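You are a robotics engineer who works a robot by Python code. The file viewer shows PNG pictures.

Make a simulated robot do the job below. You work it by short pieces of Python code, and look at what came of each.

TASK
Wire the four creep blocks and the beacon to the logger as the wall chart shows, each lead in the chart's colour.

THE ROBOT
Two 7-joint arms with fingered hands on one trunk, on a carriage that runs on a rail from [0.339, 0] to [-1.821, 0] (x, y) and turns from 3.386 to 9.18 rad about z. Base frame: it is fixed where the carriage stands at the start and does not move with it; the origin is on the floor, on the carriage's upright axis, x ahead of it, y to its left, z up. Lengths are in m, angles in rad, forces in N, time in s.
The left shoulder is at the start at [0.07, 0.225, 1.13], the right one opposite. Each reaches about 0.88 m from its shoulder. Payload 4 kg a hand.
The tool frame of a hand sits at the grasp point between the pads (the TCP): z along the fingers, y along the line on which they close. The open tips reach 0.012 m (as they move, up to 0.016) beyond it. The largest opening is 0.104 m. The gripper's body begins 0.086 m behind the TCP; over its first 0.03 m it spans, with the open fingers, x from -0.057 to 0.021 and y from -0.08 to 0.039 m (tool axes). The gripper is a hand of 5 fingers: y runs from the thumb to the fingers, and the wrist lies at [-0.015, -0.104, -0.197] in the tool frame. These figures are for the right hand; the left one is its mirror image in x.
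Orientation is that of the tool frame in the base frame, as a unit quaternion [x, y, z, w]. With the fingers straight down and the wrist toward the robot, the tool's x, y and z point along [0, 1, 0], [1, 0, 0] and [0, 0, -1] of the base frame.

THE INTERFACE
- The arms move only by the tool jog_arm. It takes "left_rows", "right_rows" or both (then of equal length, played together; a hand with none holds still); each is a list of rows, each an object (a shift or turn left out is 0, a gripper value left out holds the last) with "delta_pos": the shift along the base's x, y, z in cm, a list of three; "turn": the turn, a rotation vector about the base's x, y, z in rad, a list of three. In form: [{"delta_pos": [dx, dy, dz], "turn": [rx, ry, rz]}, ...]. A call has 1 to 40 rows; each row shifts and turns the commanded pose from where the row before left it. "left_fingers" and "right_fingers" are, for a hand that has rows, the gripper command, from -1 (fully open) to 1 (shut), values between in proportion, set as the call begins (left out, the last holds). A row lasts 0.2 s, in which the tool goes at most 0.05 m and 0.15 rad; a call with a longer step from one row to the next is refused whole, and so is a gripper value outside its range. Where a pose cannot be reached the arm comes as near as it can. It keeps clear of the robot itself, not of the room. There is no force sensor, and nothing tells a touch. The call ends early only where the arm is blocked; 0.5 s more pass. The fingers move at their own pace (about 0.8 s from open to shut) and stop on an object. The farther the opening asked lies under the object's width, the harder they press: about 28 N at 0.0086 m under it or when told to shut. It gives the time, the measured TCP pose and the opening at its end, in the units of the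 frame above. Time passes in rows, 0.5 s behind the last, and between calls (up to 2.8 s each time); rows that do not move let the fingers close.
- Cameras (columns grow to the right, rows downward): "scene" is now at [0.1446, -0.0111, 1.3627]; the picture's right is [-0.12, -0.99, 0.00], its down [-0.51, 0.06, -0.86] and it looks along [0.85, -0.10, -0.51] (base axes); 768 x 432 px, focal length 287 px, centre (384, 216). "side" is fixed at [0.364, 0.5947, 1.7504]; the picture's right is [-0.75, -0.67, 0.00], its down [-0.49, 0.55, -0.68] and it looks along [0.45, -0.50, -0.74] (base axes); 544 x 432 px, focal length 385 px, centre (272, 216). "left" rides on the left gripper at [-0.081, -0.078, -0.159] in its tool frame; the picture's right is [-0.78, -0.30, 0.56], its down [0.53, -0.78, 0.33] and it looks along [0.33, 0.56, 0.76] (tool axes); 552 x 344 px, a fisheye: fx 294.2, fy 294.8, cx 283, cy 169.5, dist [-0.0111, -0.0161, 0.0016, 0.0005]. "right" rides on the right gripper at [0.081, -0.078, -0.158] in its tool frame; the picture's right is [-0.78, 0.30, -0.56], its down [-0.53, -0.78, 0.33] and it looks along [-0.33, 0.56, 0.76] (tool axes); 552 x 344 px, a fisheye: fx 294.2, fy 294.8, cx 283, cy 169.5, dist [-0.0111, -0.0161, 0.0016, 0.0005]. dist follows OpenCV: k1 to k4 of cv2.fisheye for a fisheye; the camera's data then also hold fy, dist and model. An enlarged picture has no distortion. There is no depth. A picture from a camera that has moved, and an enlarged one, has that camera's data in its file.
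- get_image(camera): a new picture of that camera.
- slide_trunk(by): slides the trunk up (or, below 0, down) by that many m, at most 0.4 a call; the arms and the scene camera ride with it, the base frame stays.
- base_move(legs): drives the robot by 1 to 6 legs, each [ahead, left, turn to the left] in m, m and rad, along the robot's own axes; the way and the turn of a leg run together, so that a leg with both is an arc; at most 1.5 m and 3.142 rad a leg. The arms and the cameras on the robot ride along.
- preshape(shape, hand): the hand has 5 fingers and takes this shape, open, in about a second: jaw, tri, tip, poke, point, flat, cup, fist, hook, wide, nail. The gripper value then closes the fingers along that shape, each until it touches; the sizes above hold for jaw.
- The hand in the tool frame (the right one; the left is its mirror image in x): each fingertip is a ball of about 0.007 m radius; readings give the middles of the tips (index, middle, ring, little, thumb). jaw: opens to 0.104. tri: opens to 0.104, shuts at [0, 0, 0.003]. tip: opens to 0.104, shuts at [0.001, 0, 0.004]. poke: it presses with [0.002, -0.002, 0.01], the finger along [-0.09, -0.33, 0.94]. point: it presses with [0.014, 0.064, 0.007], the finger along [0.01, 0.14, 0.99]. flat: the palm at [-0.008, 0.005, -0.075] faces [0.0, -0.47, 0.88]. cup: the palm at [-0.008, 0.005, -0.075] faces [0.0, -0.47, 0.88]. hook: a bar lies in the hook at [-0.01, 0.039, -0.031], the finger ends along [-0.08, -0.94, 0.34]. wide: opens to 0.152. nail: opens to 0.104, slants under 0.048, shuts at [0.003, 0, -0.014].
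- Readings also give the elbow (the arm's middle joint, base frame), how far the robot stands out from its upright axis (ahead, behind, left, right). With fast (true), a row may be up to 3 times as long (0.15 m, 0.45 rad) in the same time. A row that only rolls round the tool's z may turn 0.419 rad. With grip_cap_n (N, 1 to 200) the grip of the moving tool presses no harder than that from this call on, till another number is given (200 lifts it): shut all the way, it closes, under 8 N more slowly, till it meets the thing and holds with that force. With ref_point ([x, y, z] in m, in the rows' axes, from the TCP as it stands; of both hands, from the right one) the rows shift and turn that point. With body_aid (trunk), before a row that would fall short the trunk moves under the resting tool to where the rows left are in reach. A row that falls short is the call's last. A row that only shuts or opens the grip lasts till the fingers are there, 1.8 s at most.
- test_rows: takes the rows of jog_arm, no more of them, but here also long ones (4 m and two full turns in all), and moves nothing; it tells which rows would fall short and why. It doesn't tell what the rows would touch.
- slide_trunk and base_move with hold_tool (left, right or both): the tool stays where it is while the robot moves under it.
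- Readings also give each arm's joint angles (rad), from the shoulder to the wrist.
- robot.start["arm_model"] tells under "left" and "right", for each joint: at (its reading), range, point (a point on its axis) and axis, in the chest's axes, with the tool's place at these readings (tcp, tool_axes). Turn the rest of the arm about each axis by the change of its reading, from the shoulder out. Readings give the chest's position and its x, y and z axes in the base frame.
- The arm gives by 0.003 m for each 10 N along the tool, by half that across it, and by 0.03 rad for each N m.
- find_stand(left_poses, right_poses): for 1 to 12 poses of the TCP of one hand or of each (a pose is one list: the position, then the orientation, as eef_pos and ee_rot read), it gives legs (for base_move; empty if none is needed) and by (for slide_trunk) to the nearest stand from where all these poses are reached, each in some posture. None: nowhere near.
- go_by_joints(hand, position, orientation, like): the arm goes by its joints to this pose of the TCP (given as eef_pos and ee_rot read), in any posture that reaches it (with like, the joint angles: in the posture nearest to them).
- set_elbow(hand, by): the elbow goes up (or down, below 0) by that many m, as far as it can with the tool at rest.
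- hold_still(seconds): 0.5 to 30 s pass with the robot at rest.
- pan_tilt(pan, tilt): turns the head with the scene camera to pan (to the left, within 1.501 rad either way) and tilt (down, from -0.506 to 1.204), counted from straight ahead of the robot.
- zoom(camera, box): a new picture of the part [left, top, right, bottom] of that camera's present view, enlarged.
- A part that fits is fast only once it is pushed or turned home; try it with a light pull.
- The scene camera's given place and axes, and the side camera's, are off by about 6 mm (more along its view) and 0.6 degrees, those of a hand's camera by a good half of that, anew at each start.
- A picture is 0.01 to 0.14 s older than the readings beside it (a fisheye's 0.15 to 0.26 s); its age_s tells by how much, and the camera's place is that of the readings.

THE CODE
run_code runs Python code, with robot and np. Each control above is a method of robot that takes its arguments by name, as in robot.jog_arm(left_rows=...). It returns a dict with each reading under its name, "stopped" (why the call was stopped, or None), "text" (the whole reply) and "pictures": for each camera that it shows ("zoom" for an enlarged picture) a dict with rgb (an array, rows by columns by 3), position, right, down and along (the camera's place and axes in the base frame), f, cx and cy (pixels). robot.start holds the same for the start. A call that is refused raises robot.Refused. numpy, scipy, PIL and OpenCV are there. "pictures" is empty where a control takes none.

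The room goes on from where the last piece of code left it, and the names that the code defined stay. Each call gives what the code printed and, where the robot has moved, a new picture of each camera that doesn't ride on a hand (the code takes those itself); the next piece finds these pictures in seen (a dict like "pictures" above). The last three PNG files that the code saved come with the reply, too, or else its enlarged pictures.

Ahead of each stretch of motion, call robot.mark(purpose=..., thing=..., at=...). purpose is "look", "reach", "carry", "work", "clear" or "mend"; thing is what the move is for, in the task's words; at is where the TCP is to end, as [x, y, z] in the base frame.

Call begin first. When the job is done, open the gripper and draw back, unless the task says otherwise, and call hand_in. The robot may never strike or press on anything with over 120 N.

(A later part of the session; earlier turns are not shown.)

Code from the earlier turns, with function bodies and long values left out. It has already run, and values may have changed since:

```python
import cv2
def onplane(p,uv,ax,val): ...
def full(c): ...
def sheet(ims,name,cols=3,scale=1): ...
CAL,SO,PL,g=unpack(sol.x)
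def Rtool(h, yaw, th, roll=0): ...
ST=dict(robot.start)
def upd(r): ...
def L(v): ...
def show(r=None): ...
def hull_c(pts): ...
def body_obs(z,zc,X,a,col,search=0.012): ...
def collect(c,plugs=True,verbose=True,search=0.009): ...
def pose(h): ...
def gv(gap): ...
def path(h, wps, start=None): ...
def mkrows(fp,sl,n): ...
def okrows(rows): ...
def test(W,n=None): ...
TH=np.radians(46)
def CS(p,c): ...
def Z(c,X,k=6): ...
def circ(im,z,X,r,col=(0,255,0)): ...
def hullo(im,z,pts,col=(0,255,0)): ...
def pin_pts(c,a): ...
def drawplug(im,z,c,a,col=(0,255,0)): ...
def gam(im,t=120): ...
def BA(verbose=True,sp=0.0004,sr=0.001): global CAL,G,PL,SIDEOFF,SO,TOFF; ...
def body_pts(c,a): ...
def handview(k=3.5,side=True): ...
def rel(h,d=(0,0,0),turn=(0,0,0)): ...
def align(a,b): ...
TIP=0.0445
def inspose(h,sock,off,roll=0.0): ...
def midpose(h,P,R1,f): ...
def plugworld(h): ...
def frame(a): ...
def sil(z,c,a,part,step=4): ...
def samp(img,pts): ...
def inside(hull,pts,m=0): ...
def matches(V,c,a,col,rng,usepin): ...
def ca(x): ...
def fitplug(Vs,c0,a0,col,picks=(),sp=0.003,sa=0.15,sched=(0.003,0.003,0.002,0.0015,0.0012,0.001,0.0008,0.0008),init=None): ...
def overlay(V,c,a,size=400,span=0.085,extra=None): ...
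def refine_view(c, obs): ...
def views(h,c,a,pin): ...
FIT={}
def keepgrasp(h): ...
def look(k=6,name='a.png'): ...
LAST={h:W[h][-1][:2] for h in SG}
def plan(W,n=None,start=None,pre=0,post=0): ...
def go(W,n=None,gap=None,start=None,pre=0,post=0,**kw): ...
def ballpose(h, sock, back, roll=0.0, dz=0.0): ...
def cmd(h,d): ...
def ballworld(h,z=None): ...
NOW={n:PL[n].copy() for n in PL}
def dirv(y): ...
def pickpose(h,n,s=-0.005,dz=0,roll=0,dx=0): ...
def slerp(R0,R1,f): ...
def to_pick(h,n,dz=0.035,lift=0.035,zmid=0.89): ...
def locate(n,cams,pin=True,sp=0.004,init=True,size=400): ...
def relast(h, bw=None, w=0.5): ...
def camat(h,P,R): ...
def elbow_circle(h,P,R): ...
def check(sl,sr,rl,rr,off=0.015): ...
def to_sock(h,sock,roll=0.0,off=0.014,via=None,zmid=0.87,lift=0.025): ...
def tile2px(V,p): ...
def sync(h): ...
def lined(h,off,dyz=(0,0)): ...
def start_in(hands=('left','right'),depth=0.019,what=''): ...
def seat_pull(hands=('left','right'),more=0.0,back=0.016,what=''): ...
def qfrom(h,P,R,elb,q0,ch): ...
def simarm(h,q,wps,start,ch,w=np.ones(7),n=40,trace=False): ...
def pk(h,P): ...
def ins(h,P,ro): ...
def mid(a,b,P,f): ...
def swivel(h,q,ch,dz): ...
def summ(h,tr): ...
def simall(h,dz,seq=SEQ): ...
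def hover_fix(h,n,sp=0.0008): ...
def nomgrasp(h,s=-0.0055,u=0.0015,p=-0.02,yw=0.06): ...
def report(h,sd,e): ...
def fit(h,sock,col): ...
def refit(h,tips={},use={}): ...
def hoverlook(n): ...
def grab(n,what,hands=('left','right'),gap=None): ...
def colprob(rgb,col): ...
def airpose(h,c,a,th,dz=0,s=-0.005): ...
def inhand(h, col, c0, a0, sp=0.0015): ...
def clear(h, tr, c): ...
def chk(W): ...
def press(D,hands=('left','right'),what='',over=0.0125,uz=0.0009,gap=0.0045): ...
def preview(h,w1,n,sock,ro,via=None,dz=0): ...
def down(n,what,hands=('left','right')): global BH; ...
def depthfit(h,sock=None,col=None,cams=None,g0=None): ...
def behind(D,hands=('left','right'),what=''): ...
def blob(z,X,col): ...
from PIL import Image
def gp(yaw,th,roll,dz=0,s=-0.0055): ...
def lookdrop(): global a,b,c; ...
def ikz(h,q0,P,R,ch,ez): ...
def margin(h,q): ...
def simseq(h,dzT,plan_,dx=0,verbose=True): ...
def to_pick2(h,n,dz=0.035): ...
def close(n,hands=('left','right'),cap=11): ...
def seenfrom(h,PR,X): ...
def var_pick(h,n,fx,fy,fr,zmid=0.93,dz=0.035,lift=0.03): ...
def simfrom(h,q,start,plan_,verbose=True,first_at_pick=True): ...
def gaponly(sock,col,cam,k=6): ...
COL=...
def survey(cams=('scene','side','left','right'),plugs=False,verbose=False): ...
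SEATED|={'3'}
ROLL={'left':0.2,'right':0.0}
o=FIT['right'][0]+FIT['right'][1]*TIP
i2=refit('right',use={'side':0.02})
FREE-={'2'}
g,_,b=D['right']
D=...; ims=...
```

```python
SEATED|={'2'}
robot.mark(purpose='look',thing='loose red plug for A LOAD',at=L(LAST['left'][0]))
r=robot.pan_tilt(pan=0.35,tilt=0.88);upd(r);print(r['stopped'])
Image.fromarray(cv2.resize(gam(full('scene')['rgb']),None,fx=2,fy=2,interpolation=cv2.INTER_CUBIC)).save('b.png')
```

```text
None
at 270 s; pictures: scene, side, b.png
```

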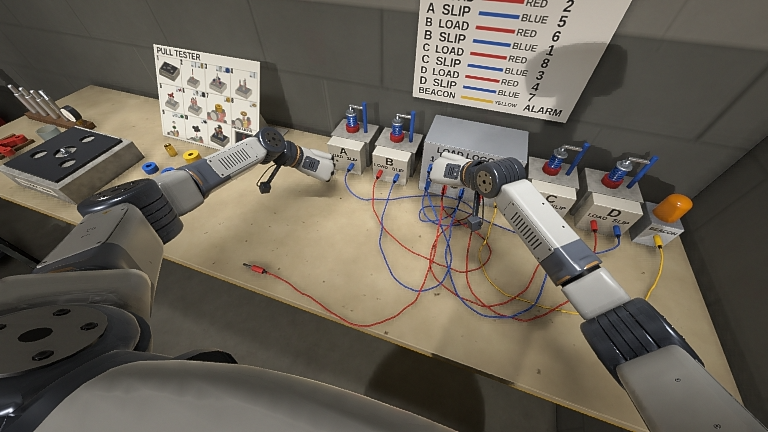

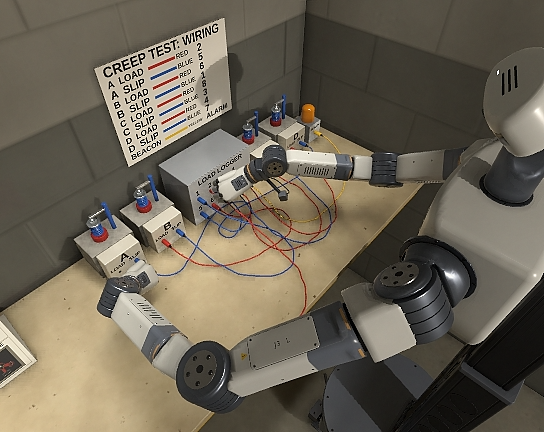

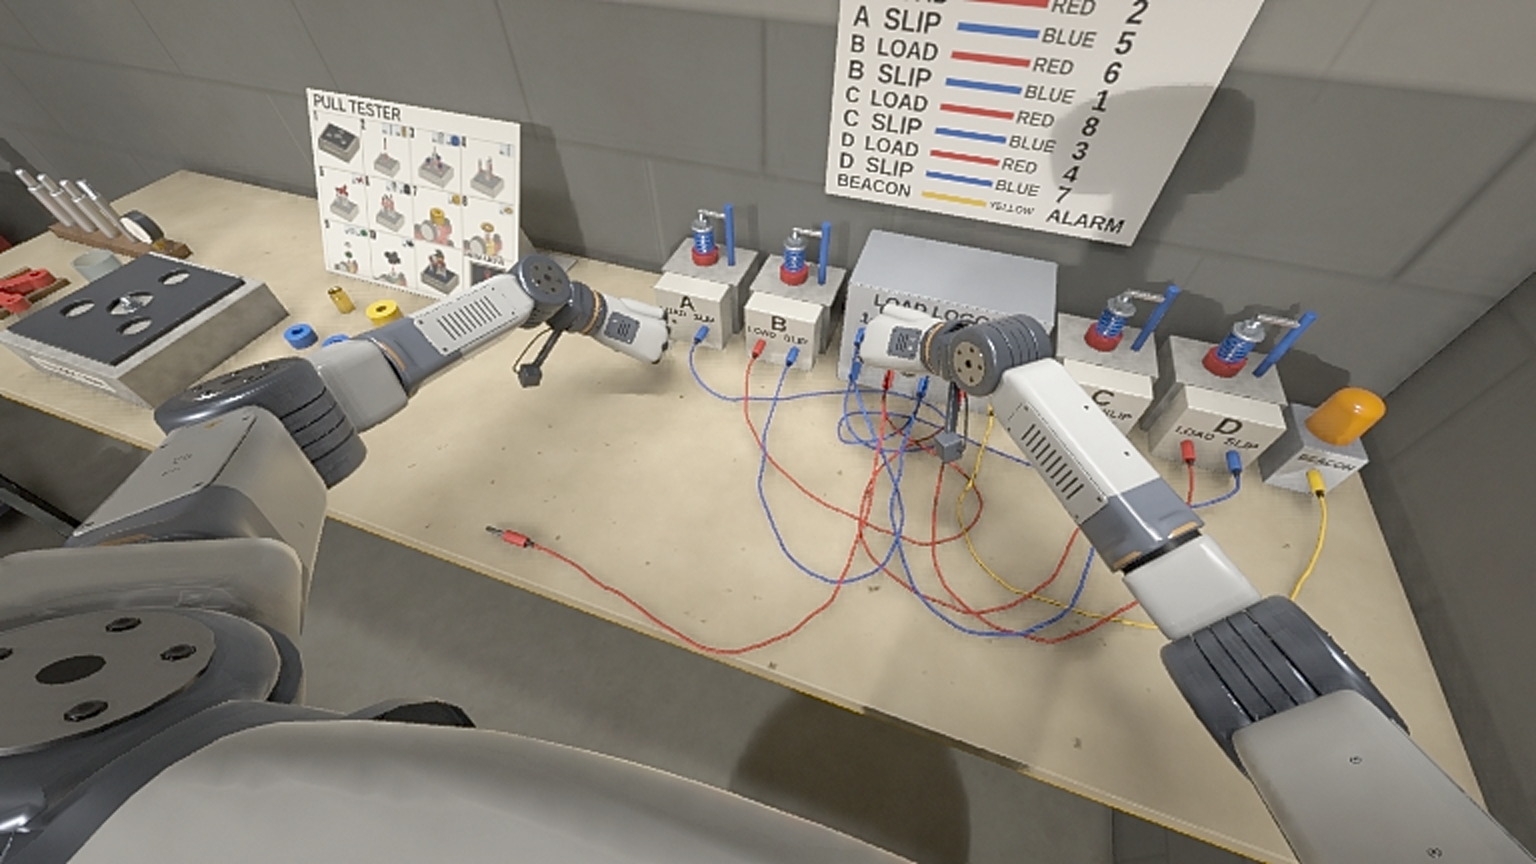

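```python
survey()
b=CS(full('scene'),'scene')
NOW['LR4']=onplane(b,np.array([258,269.5]),2,0.808);print(NOW['LR4'])
ims=locate('LR4',['scene'])
sheet(ims,'a.png',1,1.5)
P,R=LAST['left'];e=pickpose('left','LR4',dz=0.035)
w=[((P+e[0])/2+[0,0.01,0.03],slerp(R,e[1],0.55)),e]
print(chk({'left':w}))
q,t=simarm('left',ST['left_joint angles'],w,LAST['left'],np.array(ST['chest position']),trace=True,n=24)
for ro in (0.1,0.2): simfrom('left',q,w[-1][:2],[('R4','AL',ro,None)])
```

```text
seen {'scene': 1, 'side': 1, 'left': 0, 'right': 1}
  left plugs 1(-2.9 -1.2) 5(-2.9 -0.9) 6(-2.5 -1.4) BS(-2.7 -1.0)
  right plugs 7(1.8 -1.3) AS(2.2 -1.2) BL(1.4 -1.1) BS(1.9 -1.1)
[0.6815 0.4346 0.808 ]
LR4 at [0.6813 0.4347 0.8081] moved mm [-0.2  0.1  0.1] yaw 89.6 shifts [ 0. -0.]
left elb |y|max 0.554 zmin 1.099 x@ 0.58 q4max 2.32 q3 -1.31 q5 -0.21..1.98 q7 -2.23..0.96 q6 -1.57..end -1.57 end elb [0.4215 0.5471 1.1203] bench clearance 0.149
True
  left R4 AL roll 0.1 y1 0.547 y2 0.562 mg 0.182 j4 cl 0.115 q6 -0.790 q4 0.726 ez 1.113 pz 1.101
  left R4 AL roll 0.2 y1 0.547 y2 0.561 mg 0.183 j4 cl 0.115 q6 -0.745 q4 0.820 ez 1.107 pz 1.101
at 270 s; pictures: a.png
```

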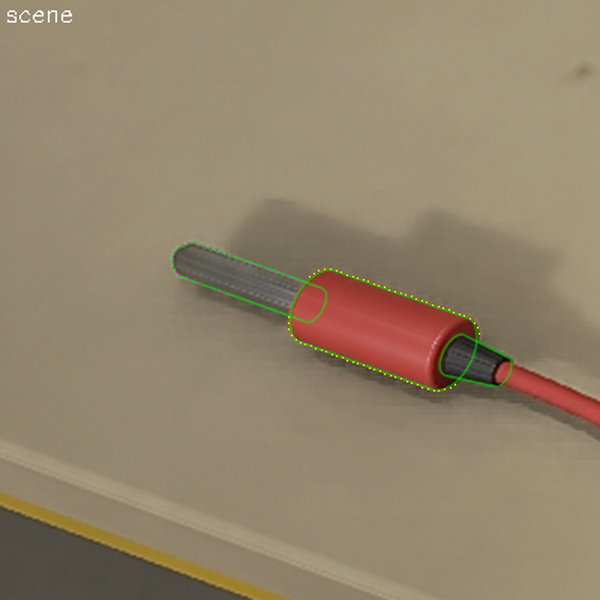

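```python
W={'left':w,'right':[cmd('right',(-0.018,0,0.028))]}
robot.mark(purpose='mend',thing='loose red plug for A LOAD',at=L(w[-1][0]))
r=go(W,n=15,gap=0.022,start=dict(LAST),pre=1);print(r['stopped'])
survey()
ok=down('R4','loose red plug for A LOAD',hands=('left',));print(ok)
```

```text
left err mm [-0.3 -0.8 -3.1] mrad [-1. -0.  0.] gap 0.022 elb [0.419, 0.5437, 1.1123] tips [-0.0002, 0.0177, 0.0044] [0.0, -0.0188, 0.0026]
right err mm [-0.9 -1.9  1.6] mrad [ 0. -3.  0.] gap 0.0197 elb [0.674, -0.264, 1.0256] tips [0.0004, 0.0181, 0.0049] [0.0003, -0.0195, 0.003]
t 274.9 out [0.714, 2.373, 0.62, 0.34] chest [0.3314, -0.0012, 1.2264]
None
seen {'scene': 1, 'side': 1, 'left': 0, 'right': 1}
  left plugs 
  right plugs 3(2.1 -2.0) 6(2.0 -2.5) 7(2.1 -2.9) 8(2.4 -3.4) AS(2.7 -3.2) BL(2.0 -2.6) BS(2.5 -2.4)
LR4 moved [-1.3 -0.4 -0.1] yaw 89.7 shift [1.7 1.9] tips-cmd [ 1.9 -1.3 -0.7] n 100
left err mm [-0.  -0.4  2.8] mrad [ 7. -0.  2.] gap 0.0221 elb [0.4157, 0.5367, 1.0948] tips [-0.0002, 0.0177, 0.0044] [0.0018, -0.0186, 0.0028]
t 276.0 out [0.714, 2.373, 0.613, 0.341] chest [0.3305, -0.0013, 1.2267]
left tips from plug middle [-3.7  1.5  1.2] n 46
True
at 276 s; pictures: scene, side, a.png
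```

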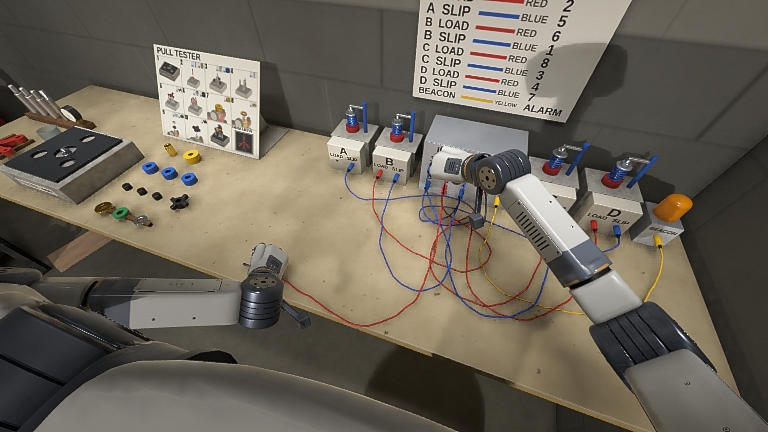

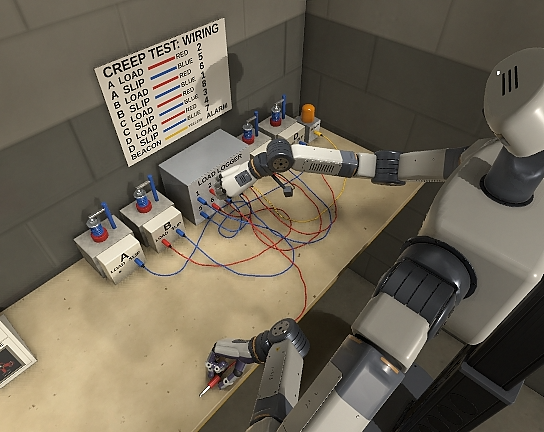

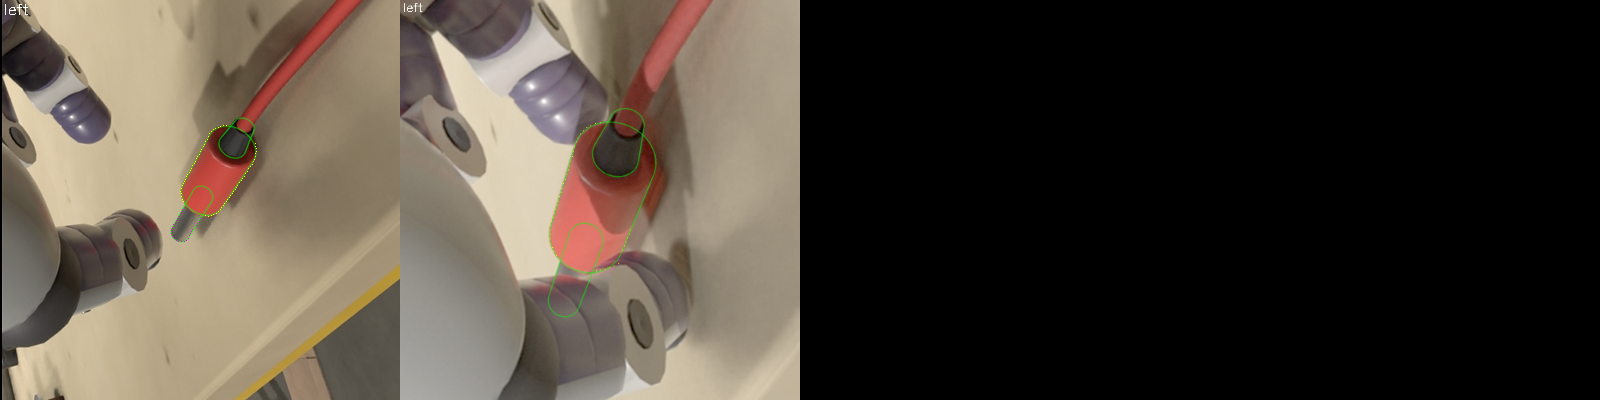

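```python
good=close('R4',hands=('left',),cap=7.5);print(good)
if good:
    robot.mark(purpose='carry',thing='red plug to A LOAD',at=L(inspose('left','AL',0.014,0.2)[0]))
    go({'left':[cmd('left',(0.002,-0.002,0.028))]},n=4,start=dict(LAST))
    b,im=inhand('left','R',*plugworld('left'));print(ST['left_fingertips'])
    c,a=plugworld('left');z=Z('side',c,6);z2=Z('scene',c,6)
    sheet([im,gam(z['rgb'])],'b.png',2)
```

```text
left err mm [ 1.1 -0.7  2.1] mrad [ 5. -7. -0.] gap 0.007 elb [0.4182, 0.5365, 1.0916] tips [-0.0003, 0.0161, 0.0048] [0.0009, -0.0125, 0.0045]
t 276.7 out [0.714, 2.373, 0.613, 0.341] chest [0.331, -0.0013, 1.2266]
left tips from plug middle [-5.3  1.   0.9] n 33
True
left err mm [-2.3 -1.3 -0.2] mrad [ 4.  1. -2.] gap 0.0086 elb [0.4182, 0.5419, 1.1084] tips [-0.0009, 0.0129, 0.0033] [0.0, -0.0114, 0.0032]
t 278.0 out [0.715, 2.373, 0.618, 0.34] chest [0.3322, -0.0016, 1.2257]
left tips from plug middle [-4.4  1.   0.7] n 35
[[-0.0009, 0.0129, 0.0033], [0.0079, -0.0034, -0.0544], [0.0258, -0.0068, -0.0623], [0.0362, -0.0059, -0.0685], [0.0, -0.0114, 0.0032]]
at 278 s; pictures: scene, side, a.png, b.png
```

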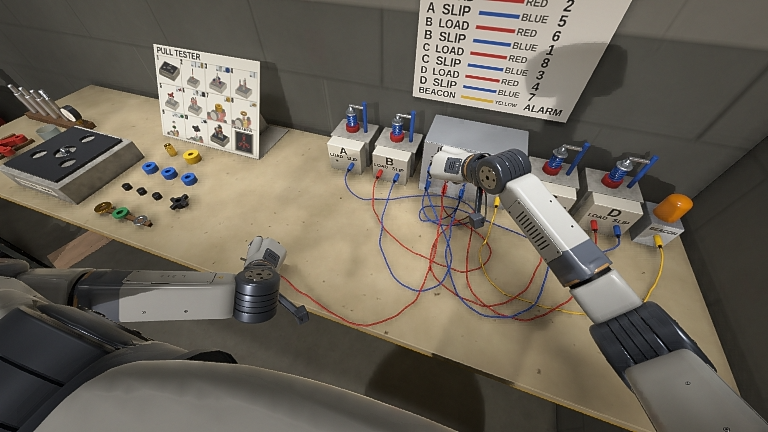

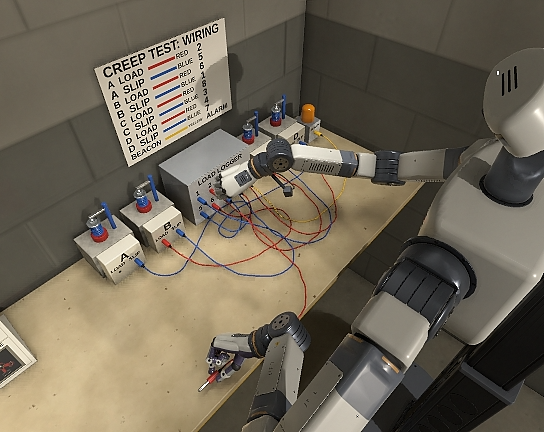

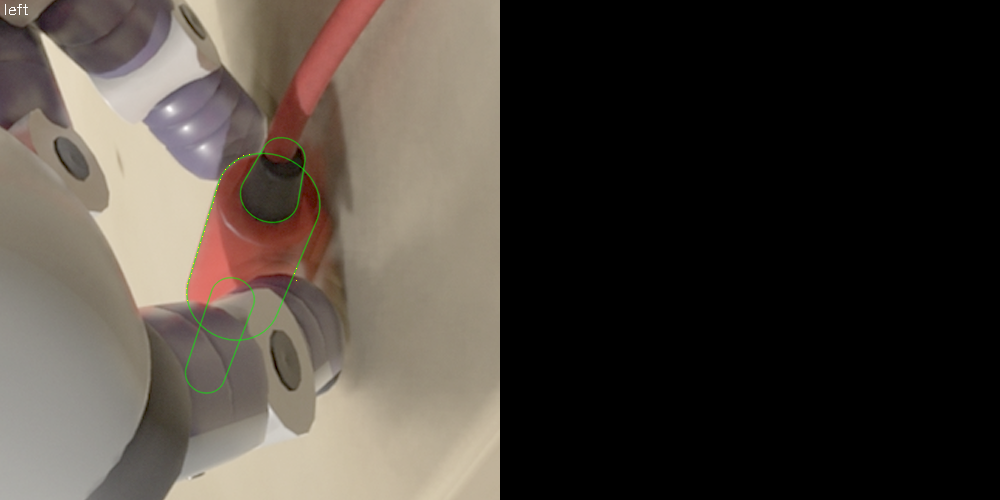

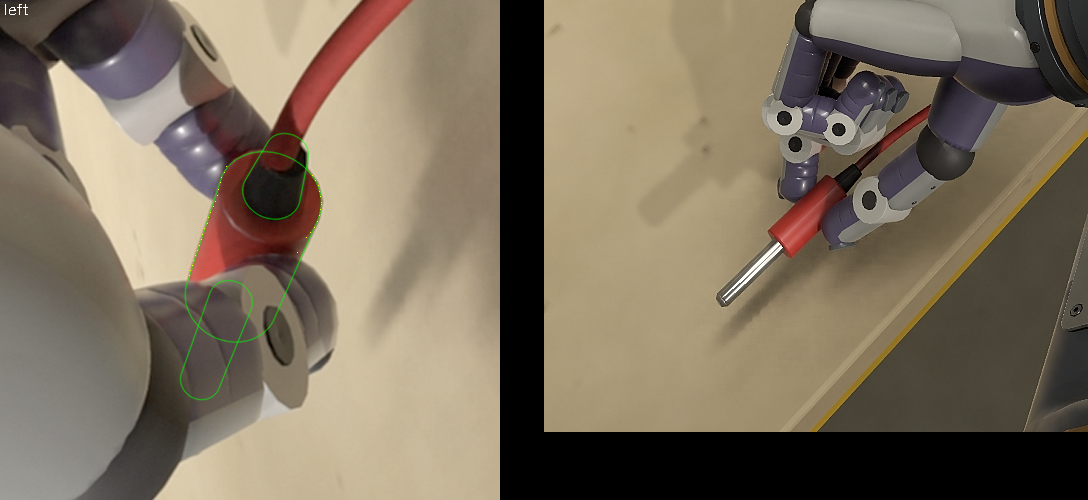

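```python
ROLL['left']=0.2
P,R=LAST['left'];e=inspose('left','AL',0.014,ROLL['left'])
W={'left':[(np.array([0.85,0.42,0.865]),slerp(R,e[1],0.58)),e]}
if chk(W):
    robot.mark(purpose='carry',thing='red plug to A LOAD',at=L(e[0]))
    r=go(W,n=18,start=dict(LAST));print(r['stopped'])
    survey()
    ims=fit('left','AL','R')
    sheet(ims,'a.png',4,1.0)
```

```text
left elb |y|max 0.558 zmin 1.102 x@ 0.59 q4max 2.30 q3 -1.35 q5 -0.24..2.06 q7 -2.32..0.92 q6 -1.52..end -0.77 end elb [0.5901 0.479  1.1018] bench clearance 0.142
left err mm [-0.9  0.7 -0.8] mrad [-2. -2.  3.] gap 0.0078 elb [0.5893, 0.4756, 1.0934] tips [0.0007, 0.0132, 0.0037] [0.0, -0.0114, 0.0032]
t 282.1 out [0.714, 2.373, 0.555, 0.34] chest [0.3322, -0.0015, 1.2262]
None
seen {'scene': 1, 'side': 1, 'left': 0, 'right': 1}
  left plugs 1(-4.7 -1.0) 5(-4.2 -0.9) BS(-3.3 -0.4)
  right plugs 3(2.3 -1.8) 6(2.1 -2.2) 7(2.2 -2.6) 8(2.3 -2.9) AS(2.7 -3.0) BL(1.9 -2.5) BS(2.3 -2.4)
left AL tip-socket mm [-17.6   6.3   0.2] sd [1.1 1.1 0.5] yaw,pitch deg [4.3 1.9] shifts [ 0.2 -0.1  0.2 -0.   0.   0.   0.   0. ] q6 -0.784
at 282 s; pictures: scene, side, a.png
```

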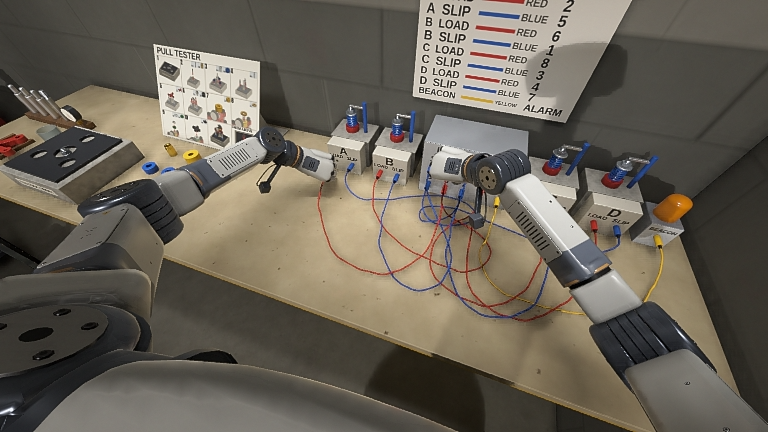

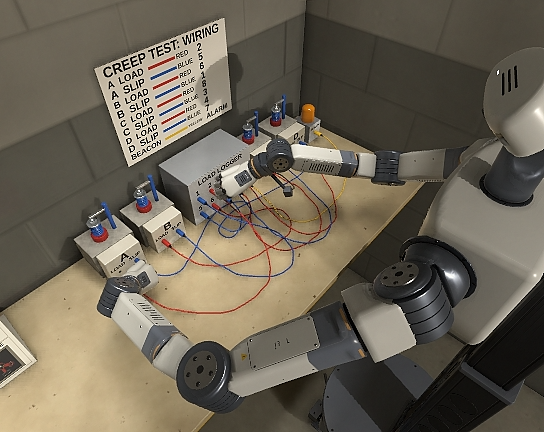

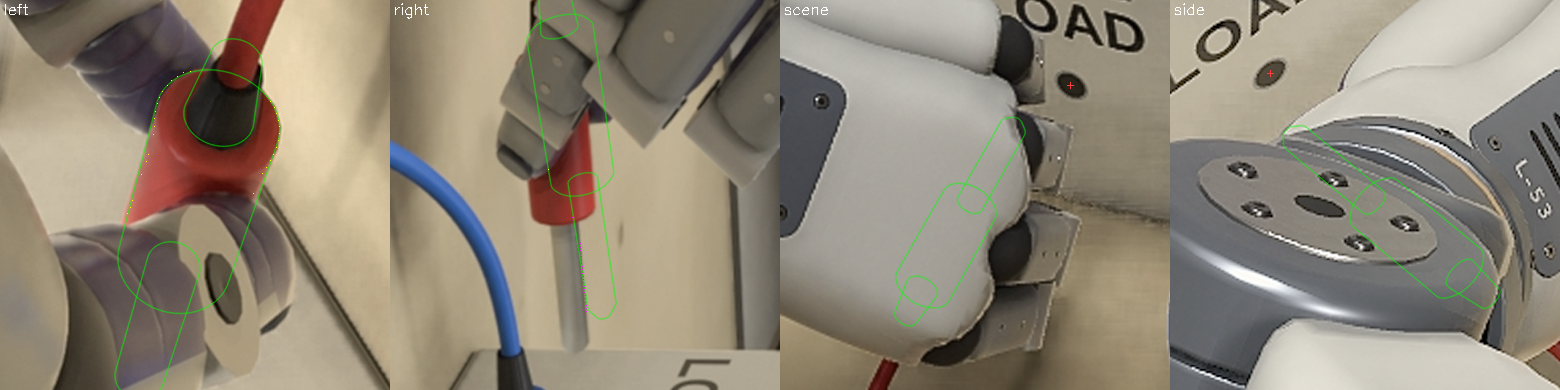

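```python
ims=refit('left',tips={'right':(185,346)})
V=FIT['left'][2][1];c,a=FIT['left'][:2]
big=overlay(V,c,a,700,0.14,[SO['AL']])
sheet([cv2.resize(ims[0],(700,700)),big],'a.png',2,1.0)
```

```text
left AL tip-socket mm [-13.  -0.  -5.] sd [0.4 0.7 0.4] yaw,pitch deg [-0.1 -1.1] shifts [ 0.2 -0.1  0.2  0.1  0.   0.   0.   0. ] q6 -0.784
at 282 s; pictures: a.png
```

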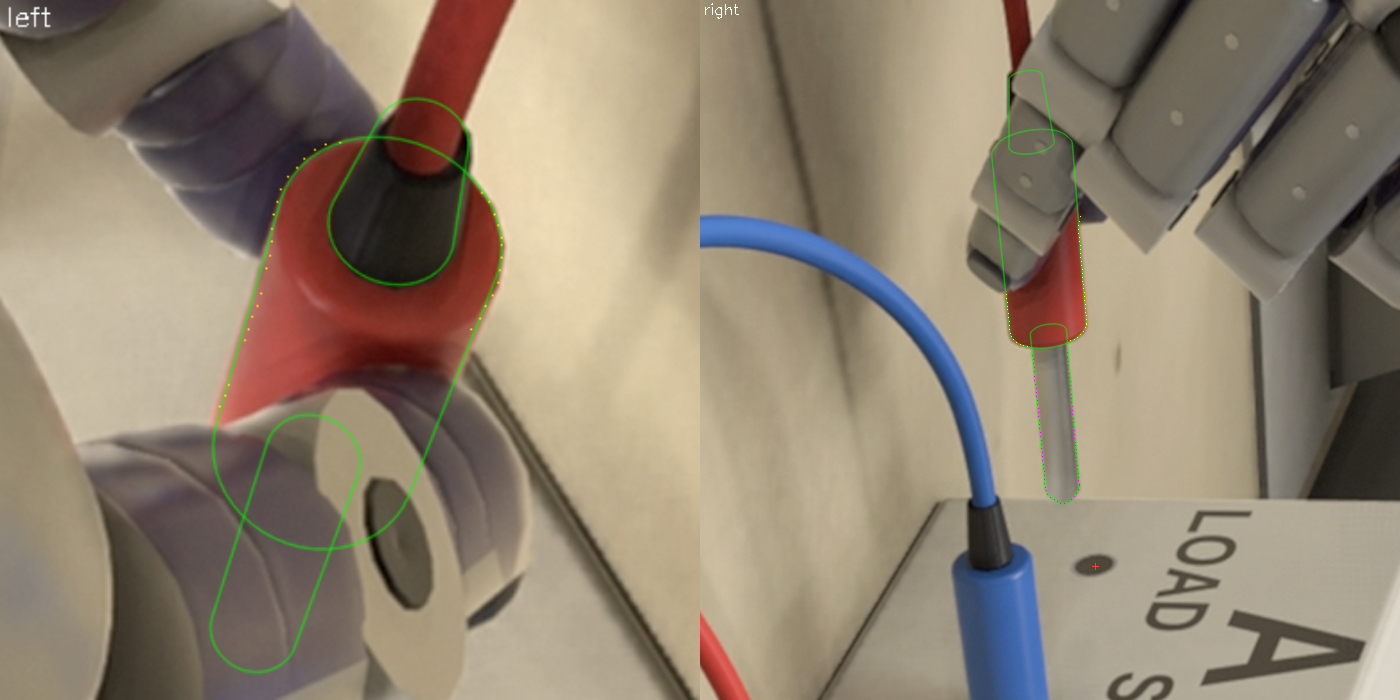

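```python
D=start_in(('left',),depth=0.015,what='red plug into A LOAD');ims=list(D['left'][1])
FREE-={'AL'}
g,_,b=D['left']
if 0.012<g<0.0200 and 0.006<b[0]<0.017 and abs(ST['left_fingertips'][0][1]-ST['left_fingertips'][4][1])>0.021:
    D=behind(D,('left',),what='red plug in A LOAD');ims+=D['left'][1]
sheet(ims,'a.png',3,1.0)
```

```text
left err mm [-2.8 -1.4  0.7] mrad [ 5.  3. -1.] gap 0.0063 elb [0.6107, 0.4563, 1.0918] tips [0.0005, 0.0125, 0.0045] [-0.0003, -0.0111, 0.0028]
t 284.3 out [0.73, 2.373, 0.555, 0.34] chest [0.3311, 0.0006, 1.2269]
seen {'scene': 0, 'side': 0, 'left': 0, 'right': 0}
  left plugs 1(-1.0 0.4) 5(-1.1 0.7) BS(-1.1 0.4)
  right plugs 3(1.9 -1.4) 6(1.8 -1.9) 7(2.0 -2.1) 8(2.1 -2.5) AS(2.0 -2.4) BL(1.4 -1.9) BS(1.9 -1.9)
left AL body to panel mm 17.9 sd 0.4 yaw,pitch [ 1.3 -0.6] yz [-0.2 -0.1] tips from rear face [10.6  1.7  3.7]
left err mm [-1.4 -1.3 -1.5] mrad [ 5. -1. -0.] gap 0.0178 elb [0.5865, 0.4759, 1.092] tips [0.0002, 0.0174, 0.0042] [0.0004, -0.0187, 0.0032]
t 286.4 out [0.715, 2.373, 0.553, 0.34] chest [0.3316, -0.0002, 1.2278]
seen {'scene': 0, 'side': 0, 'left': 0, 'right': 0}
  left plugs 1(-4.2 -0.3) 5(-4.2 -0.1) BS(-3.7 -0.3)
  right plugs 3(1.6 -1.3) 6(1.5 -1.6) 7(1.6 -2.0) 8(1.8 -2.4) AS(1.6 -1.8) BL(1.0 -1.6) BS(1.5 -1.6)
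left AL body to panel mm 17.6 sd 0.4 yaw,pitch [0.7 0.9] yz [-0.3 -0.7] tips from rear face [-9.8  0.7  0.6]
at 286 s; pictures: scene, side, a.png
```

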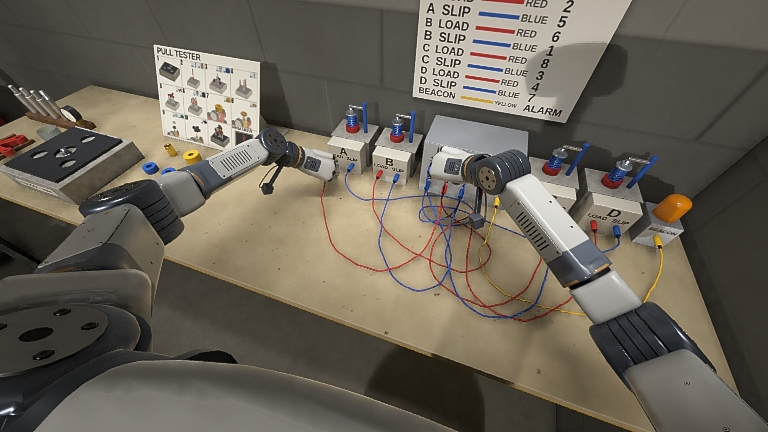

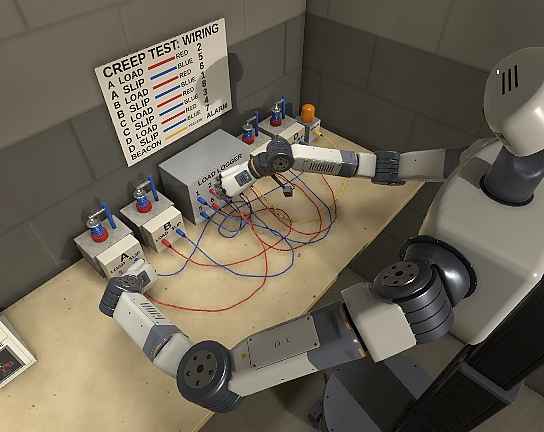

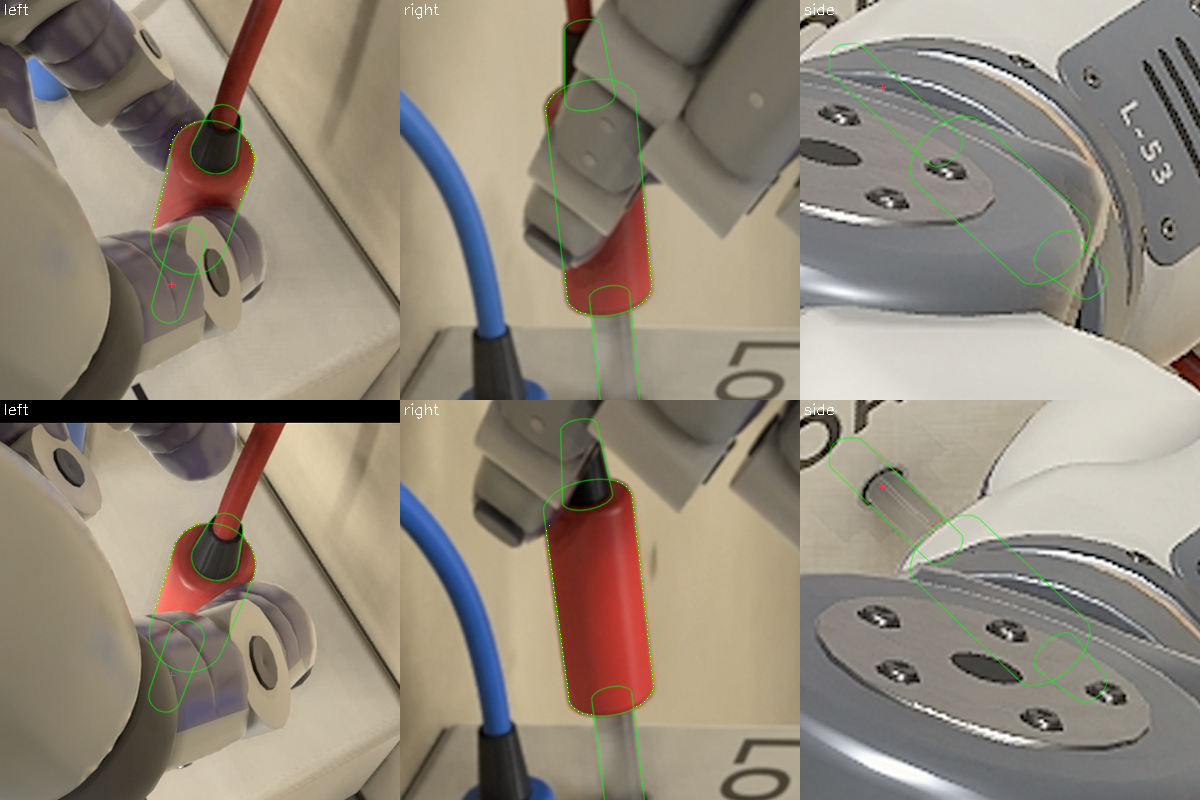

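```python
D=press(D,('left',),what='red plug home in A LOAD',uz=0.0002,gap=0.004);ims=list(D['left'][1])
if D['left'][0]>0.003: D['left']=depthfit('left',g0=0.002);ims=list(D['left'][1])
if D['left'][0]<0.0002:
    D=seat_pull(('left',),back=0.0165,what='light pull on red plug in A LOAD');ims+=D['left'][1]
sheet(ims,'a.png',3,1.0)
```

```text
left err mm [-11.5  -0.8   0.4] mrad [ 7. 11. -5.] gap 0.0052 elb [0.6227, 0.4475, 1.0943] tips [-0.0019, 0.0059, 0.0036] [-0.0032, -0.011, 0.0039]
t 289.3 out [0.734, 2.373, 0.55, 0.34] chest [0.3281, -0.0006, 1.2267]
seen {'scene': 0, 'side': 0, 'left': 0, 'right': 0}
  left plugs 1(-1.5 -0.1) 5(-1.7 0.1) BS(-1.8 -0.1)
  right plugs 3(1.9 -0.2) 6(1.5 -0.8) 7(1.6 -0.9) 8(1.9 -0.9) AS(1.5 -1.6) BL(1.0 -1.1) BS(1.6 -0.9)
left AL body to panel mm -0.4 sd 0.6 yaw,pitch [0.2 0.8] yz [ 0.1 -0.6] tips from rear face [-1.4 -2.   1.1]
left err mm [-0.8 -1.  -0. ] mrad [ 4. -1.  2.] gap 0.0027 elb [0.6112, 0.4596, 1.0905] tips [-0.0012, 0.007, 0.004] [-0.0007, -0.0106, 0.0031]
t 290.4 out [0.732, 2.373, 0.55, 0.34] chest [0.3316, 0.0003, 1.227]
seen {'scene': 0, 'side': 0, 'left': 0, 'right': 0}
  left plugs 1(-1.8 -1.2) 5(-1.6 -0.8) BS(-1.5 -0.6)
  right plugs 3(1.4 -2.1) 6(1.1 -2.6) 7(1.2 -2.9) 8(1.0 -3.3) AS(1.6 -2.7) BL(0.9 -2.5) BS(1.4 -2.5)
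left AL body to panel mm -1.1 sd 0.5 yaw,pitch [0.1 0.6] yz [ 0.4 -0.6] tips from rear face [-7.8 -0.3  1. ]
at 290 s; pictures: scene, side, a.png
```

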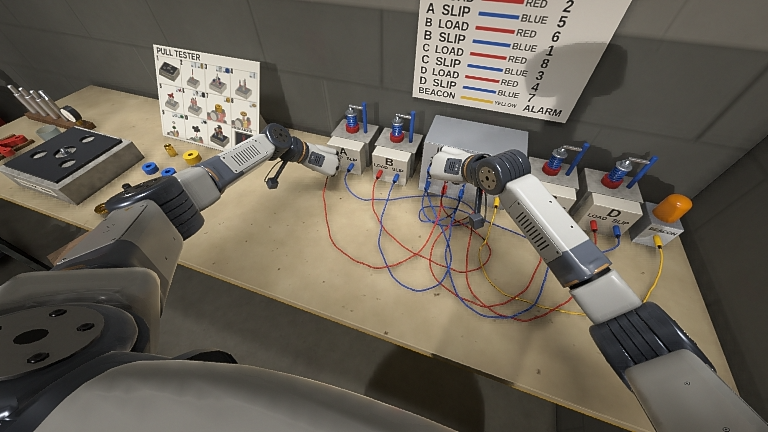

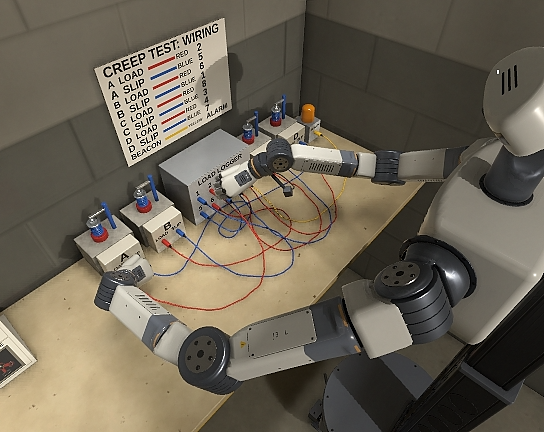

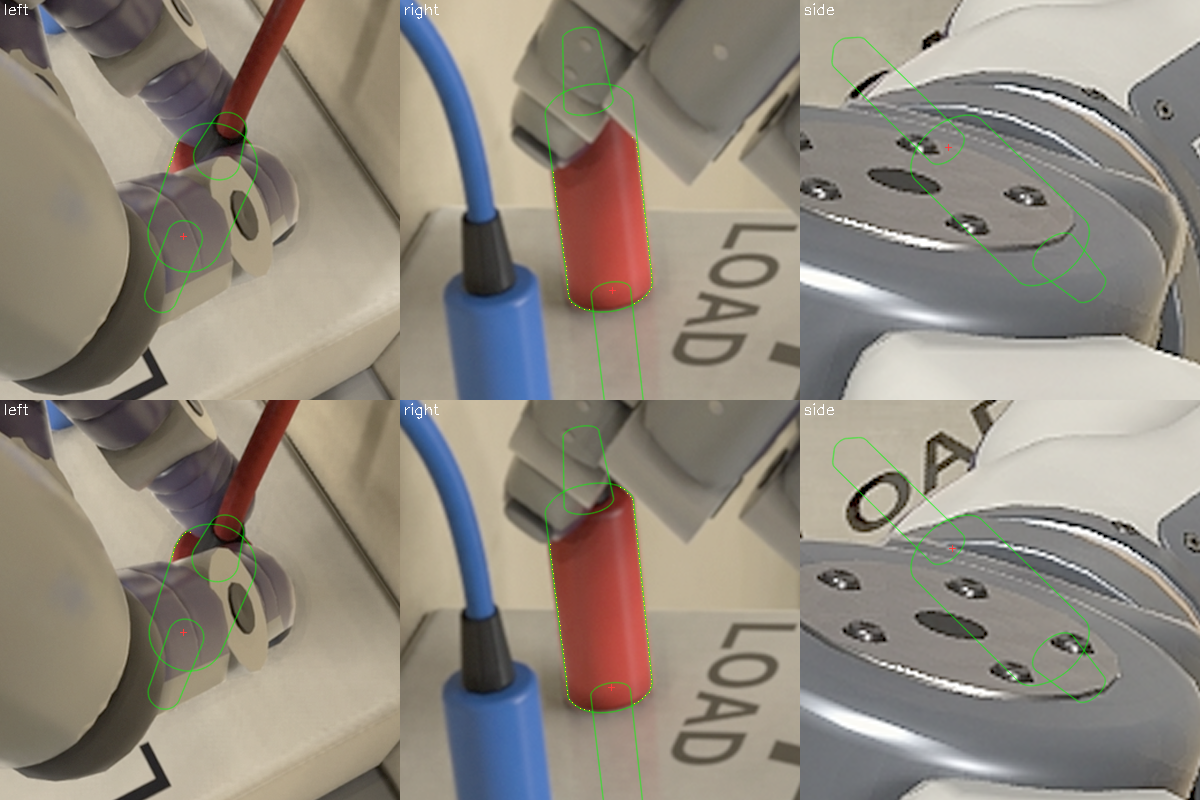

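```python
SEATED|={'AL'}
l1=cmd('left',(-0.02,0,0.04));r1=cmd('right',(-0.025,-0.01,0.02))
eL=(np.array([0.80,0.40,0.96]),Rtool('left',np.radians(75),TH,0));eR=(np.array([0.80,-0.31,0.97]),Rtool('right',np.radians(-75),TH,0))
W2={'left':[((l1[0]+eL[0])/2+[0,0,0.01],slerp(l1[1],eL[1],0.5)),eL],'right':[((r1[0]+eR[0])/2+[0,0,0.008],slerp(r1[1],eR[1],0.5)),eR]}
if chk({'left':[l1]+W2['left'],'right':[r1]+W2['right']}):
    robot.mark(purpose='clear',thing='wired logger and blocks',at=L(eL[0]))
    go({'left':[l1],'right':[r1]},n=2,gap={'left':0.022,'right':None},start=dict(LAST),pre=1)
    r=go(W2,n=13,gap=0.104,start=dict(LAST));print(r['stopped'])
    survey(cams=('scene','side'))
    ims=[]
    for s in ['AL','AS','BL','BS','1','2','3','4','5','6','7','8','AM','CL','CS','DL','DS','BE']:
        r=gaponly(s,COL[s],'side');r2=gaponly(s,COL[s],'scene')
        print(s,'side %.1f (%d)'%r[:2] if r else None,'scene %.1f (%d)'%r2[:2] if r2 else None);cv2.putText(r[3],s,(3,290),0,0.6,(255,255,255),2);ims.append(r[3])
    sheet(ims,'c.png',6,0.85)
```

```text
left elb |y|max 0.553 zmin 1.095 x@ 0.60 q4max 2.33 q3 -1.25 q5 0.18..1.97 q7 -2.30..0.56 q6 -1.42..end -1.42 end elb [0.4692 0.5503 1.1509] bench clearance 0.168
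right elb |y|max 0.430 zmin 0.963 x@ 0.53 q4max 2.37 q3 -0.91 q5 -0.14..0.75 q7 -1.00..0.02 q6 -1.76..end -1.76 end elb [ 0.4859 -0.4301  0.9688] bench clearance 0.098
left err mm [-0.8 -1.6  0.8] mrad [ 4. -1.  2.] gap 0.0219 elb [0.5834, 0.4875, 1.1139] tips [0.0002, 0.0164, 0.0041] [0.0002, -0.0184, 0.0036]
right err mm [-1.7 -0.7  0.4] mrad [-2. -5. -1.] gap 0.0197 elb [0.6645, -0.2846, 1.0203] tips [0.0004, 0.0181, 0.0049] [0.0003, -0.0195, 0.003]
t 292.1 out [0.71, 2.373, 0.564, 0.358] chest [0.331, -0.0005, 1.2277]
left err mm [-0.7 -1.4 -0.6] mrad [ 3. -2. -4.] gap 0.0978 elb [0.4724, 0.5508, 1.1587] tips [-0.0002, 0.0585, 0.0019] [0.0001, -0.0592, 0.0017]
right err mm [-1.8 -2.7  1.9] mrad [ 2. -1. -1.] gap 0.096 elb [0.4858, -0.4354, 0.9741] tips [0.0, 0.0559, 0.0022] [0.0005, -0.0594, 0.0026]
t 295.0 out [0.534, 2.373, 0.623, 0.51] chest [0.3315, -0.0006, 1.2268]
None
seen {'scene': 0, 'side': 0}
Traceback (most recent call last):
  File "code153", line 9, in <module>
    survey(cams=('scene','side'))
    ~~~~~~^^^^^^^^^^^^^^^^^^^^^^^
  File "code131", line 22, in survey
    PL['p'+s]=c0;k=z['f']/d;E[cam].append(('p'+s,meta(zr),proj(V['z'],c0)[0],0.5+0.00025*k));txt.append('%s(%.1f %.1f)'%(s,e[0]*1000,e[1]*1000))
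                            ~^^^^^
KeyError: 'left'
at 296 s; pictures: scene, side, 6087_zoom.png
```

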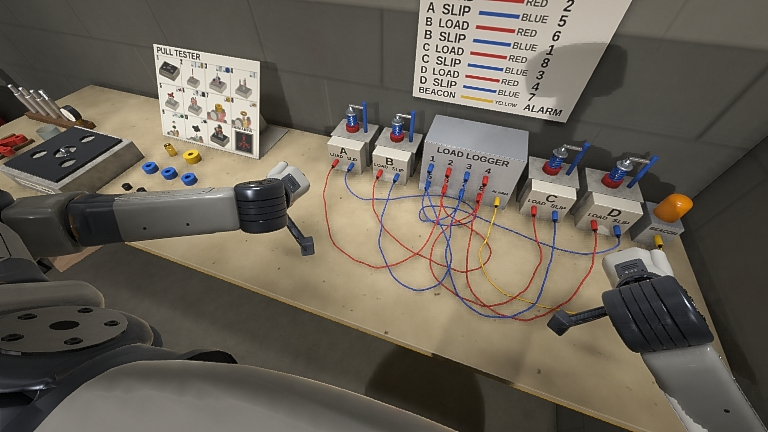

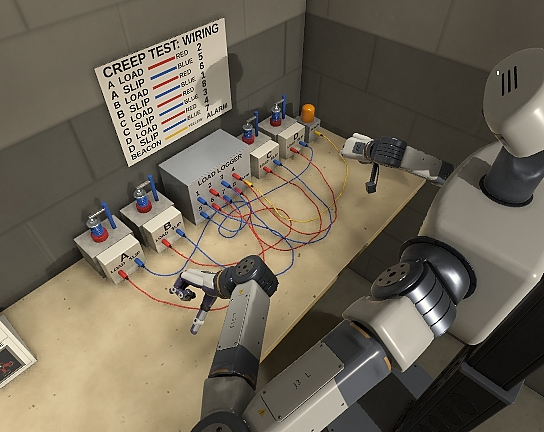

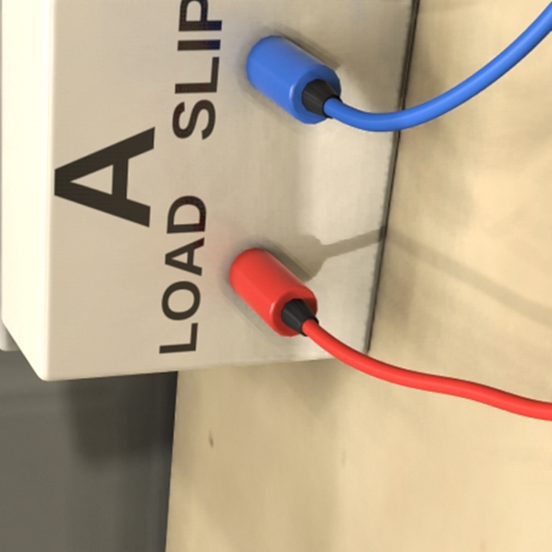

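```python
E={c:[] for c in ('scene','side','left','right')}
ims=[]
for s in ['AL','AS','BL','BS','1','2','3','4','5','6','7','8','AM','CL','CS','DL','DS','BE']:
    r=gaponly(s,COL[s],'side');r2=gaponly(s,COL[s],'scene')
    print(s,'side %.1f (%d)'%r[:2] if r else None,'scene %.1f (%d)'%r2[:2] if r2 else None);cv2.putText(r[3],s,(3,290),0,0.6,(255,255,255),2);ims.append(r[3])
sheet(ims,'c.png',6,0.85)
z=robot.zoom(camera='scene',box=[310,110,700,330])['pictures']['zoom']
z2=robot.zoom(camera='side',box=[80,10,250,170])['pictures']['zoom']
Image.fromarray(cv2.resize(gam(z['rgb']),None,fx=2,fy=2,interpolation=cv2.INTER_CUBIC)).save('d.png')
z3=robot.zoom(camera='scene',box=[400,140,540,250])['pictures']['zoom']
sheet([gam(z2['rgb']),gam(z3['rgb'])],'e.png',2)
```

```text
AL side -0.5 (56) scene -1.1 (46)
AS side -0.8 (55) scene -1.6 (48)
BL side -0.4 (53) scene -1.1 (49)
BS side -0.8 (51) scene -1.5 (49)
1 side -0.4 (50) scene -1.2 (53)
2 side -0.2 (50) scene -0.8 (53)
3 side -0.5 (50) scene -1.5 (54)
4 side -0.4 (48) scene -0.6 (55)
5 side -0.9 (49) scene -1.3 (42)
6 side -0.6 (48) scene -0.9 (50)
7 side -0.6 (36) scene -0.7 (49)
8 side -0.4 (26) scene -0.6 (34)
AM side -0.7 (29) scene -0.7 (54)
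CL side -0.5 (45) scene -0.7 (55)
CS side -0.5 (43) scene -0.5 (57)
DL side -0.3 (44) scene -0.3 (60)
DS side -0.7 (42) scene -0.7 (63)
BE side -0.6 (40) scene -0.6 (68)
at 332 s; pictures: c.png, d.png, e.png
```

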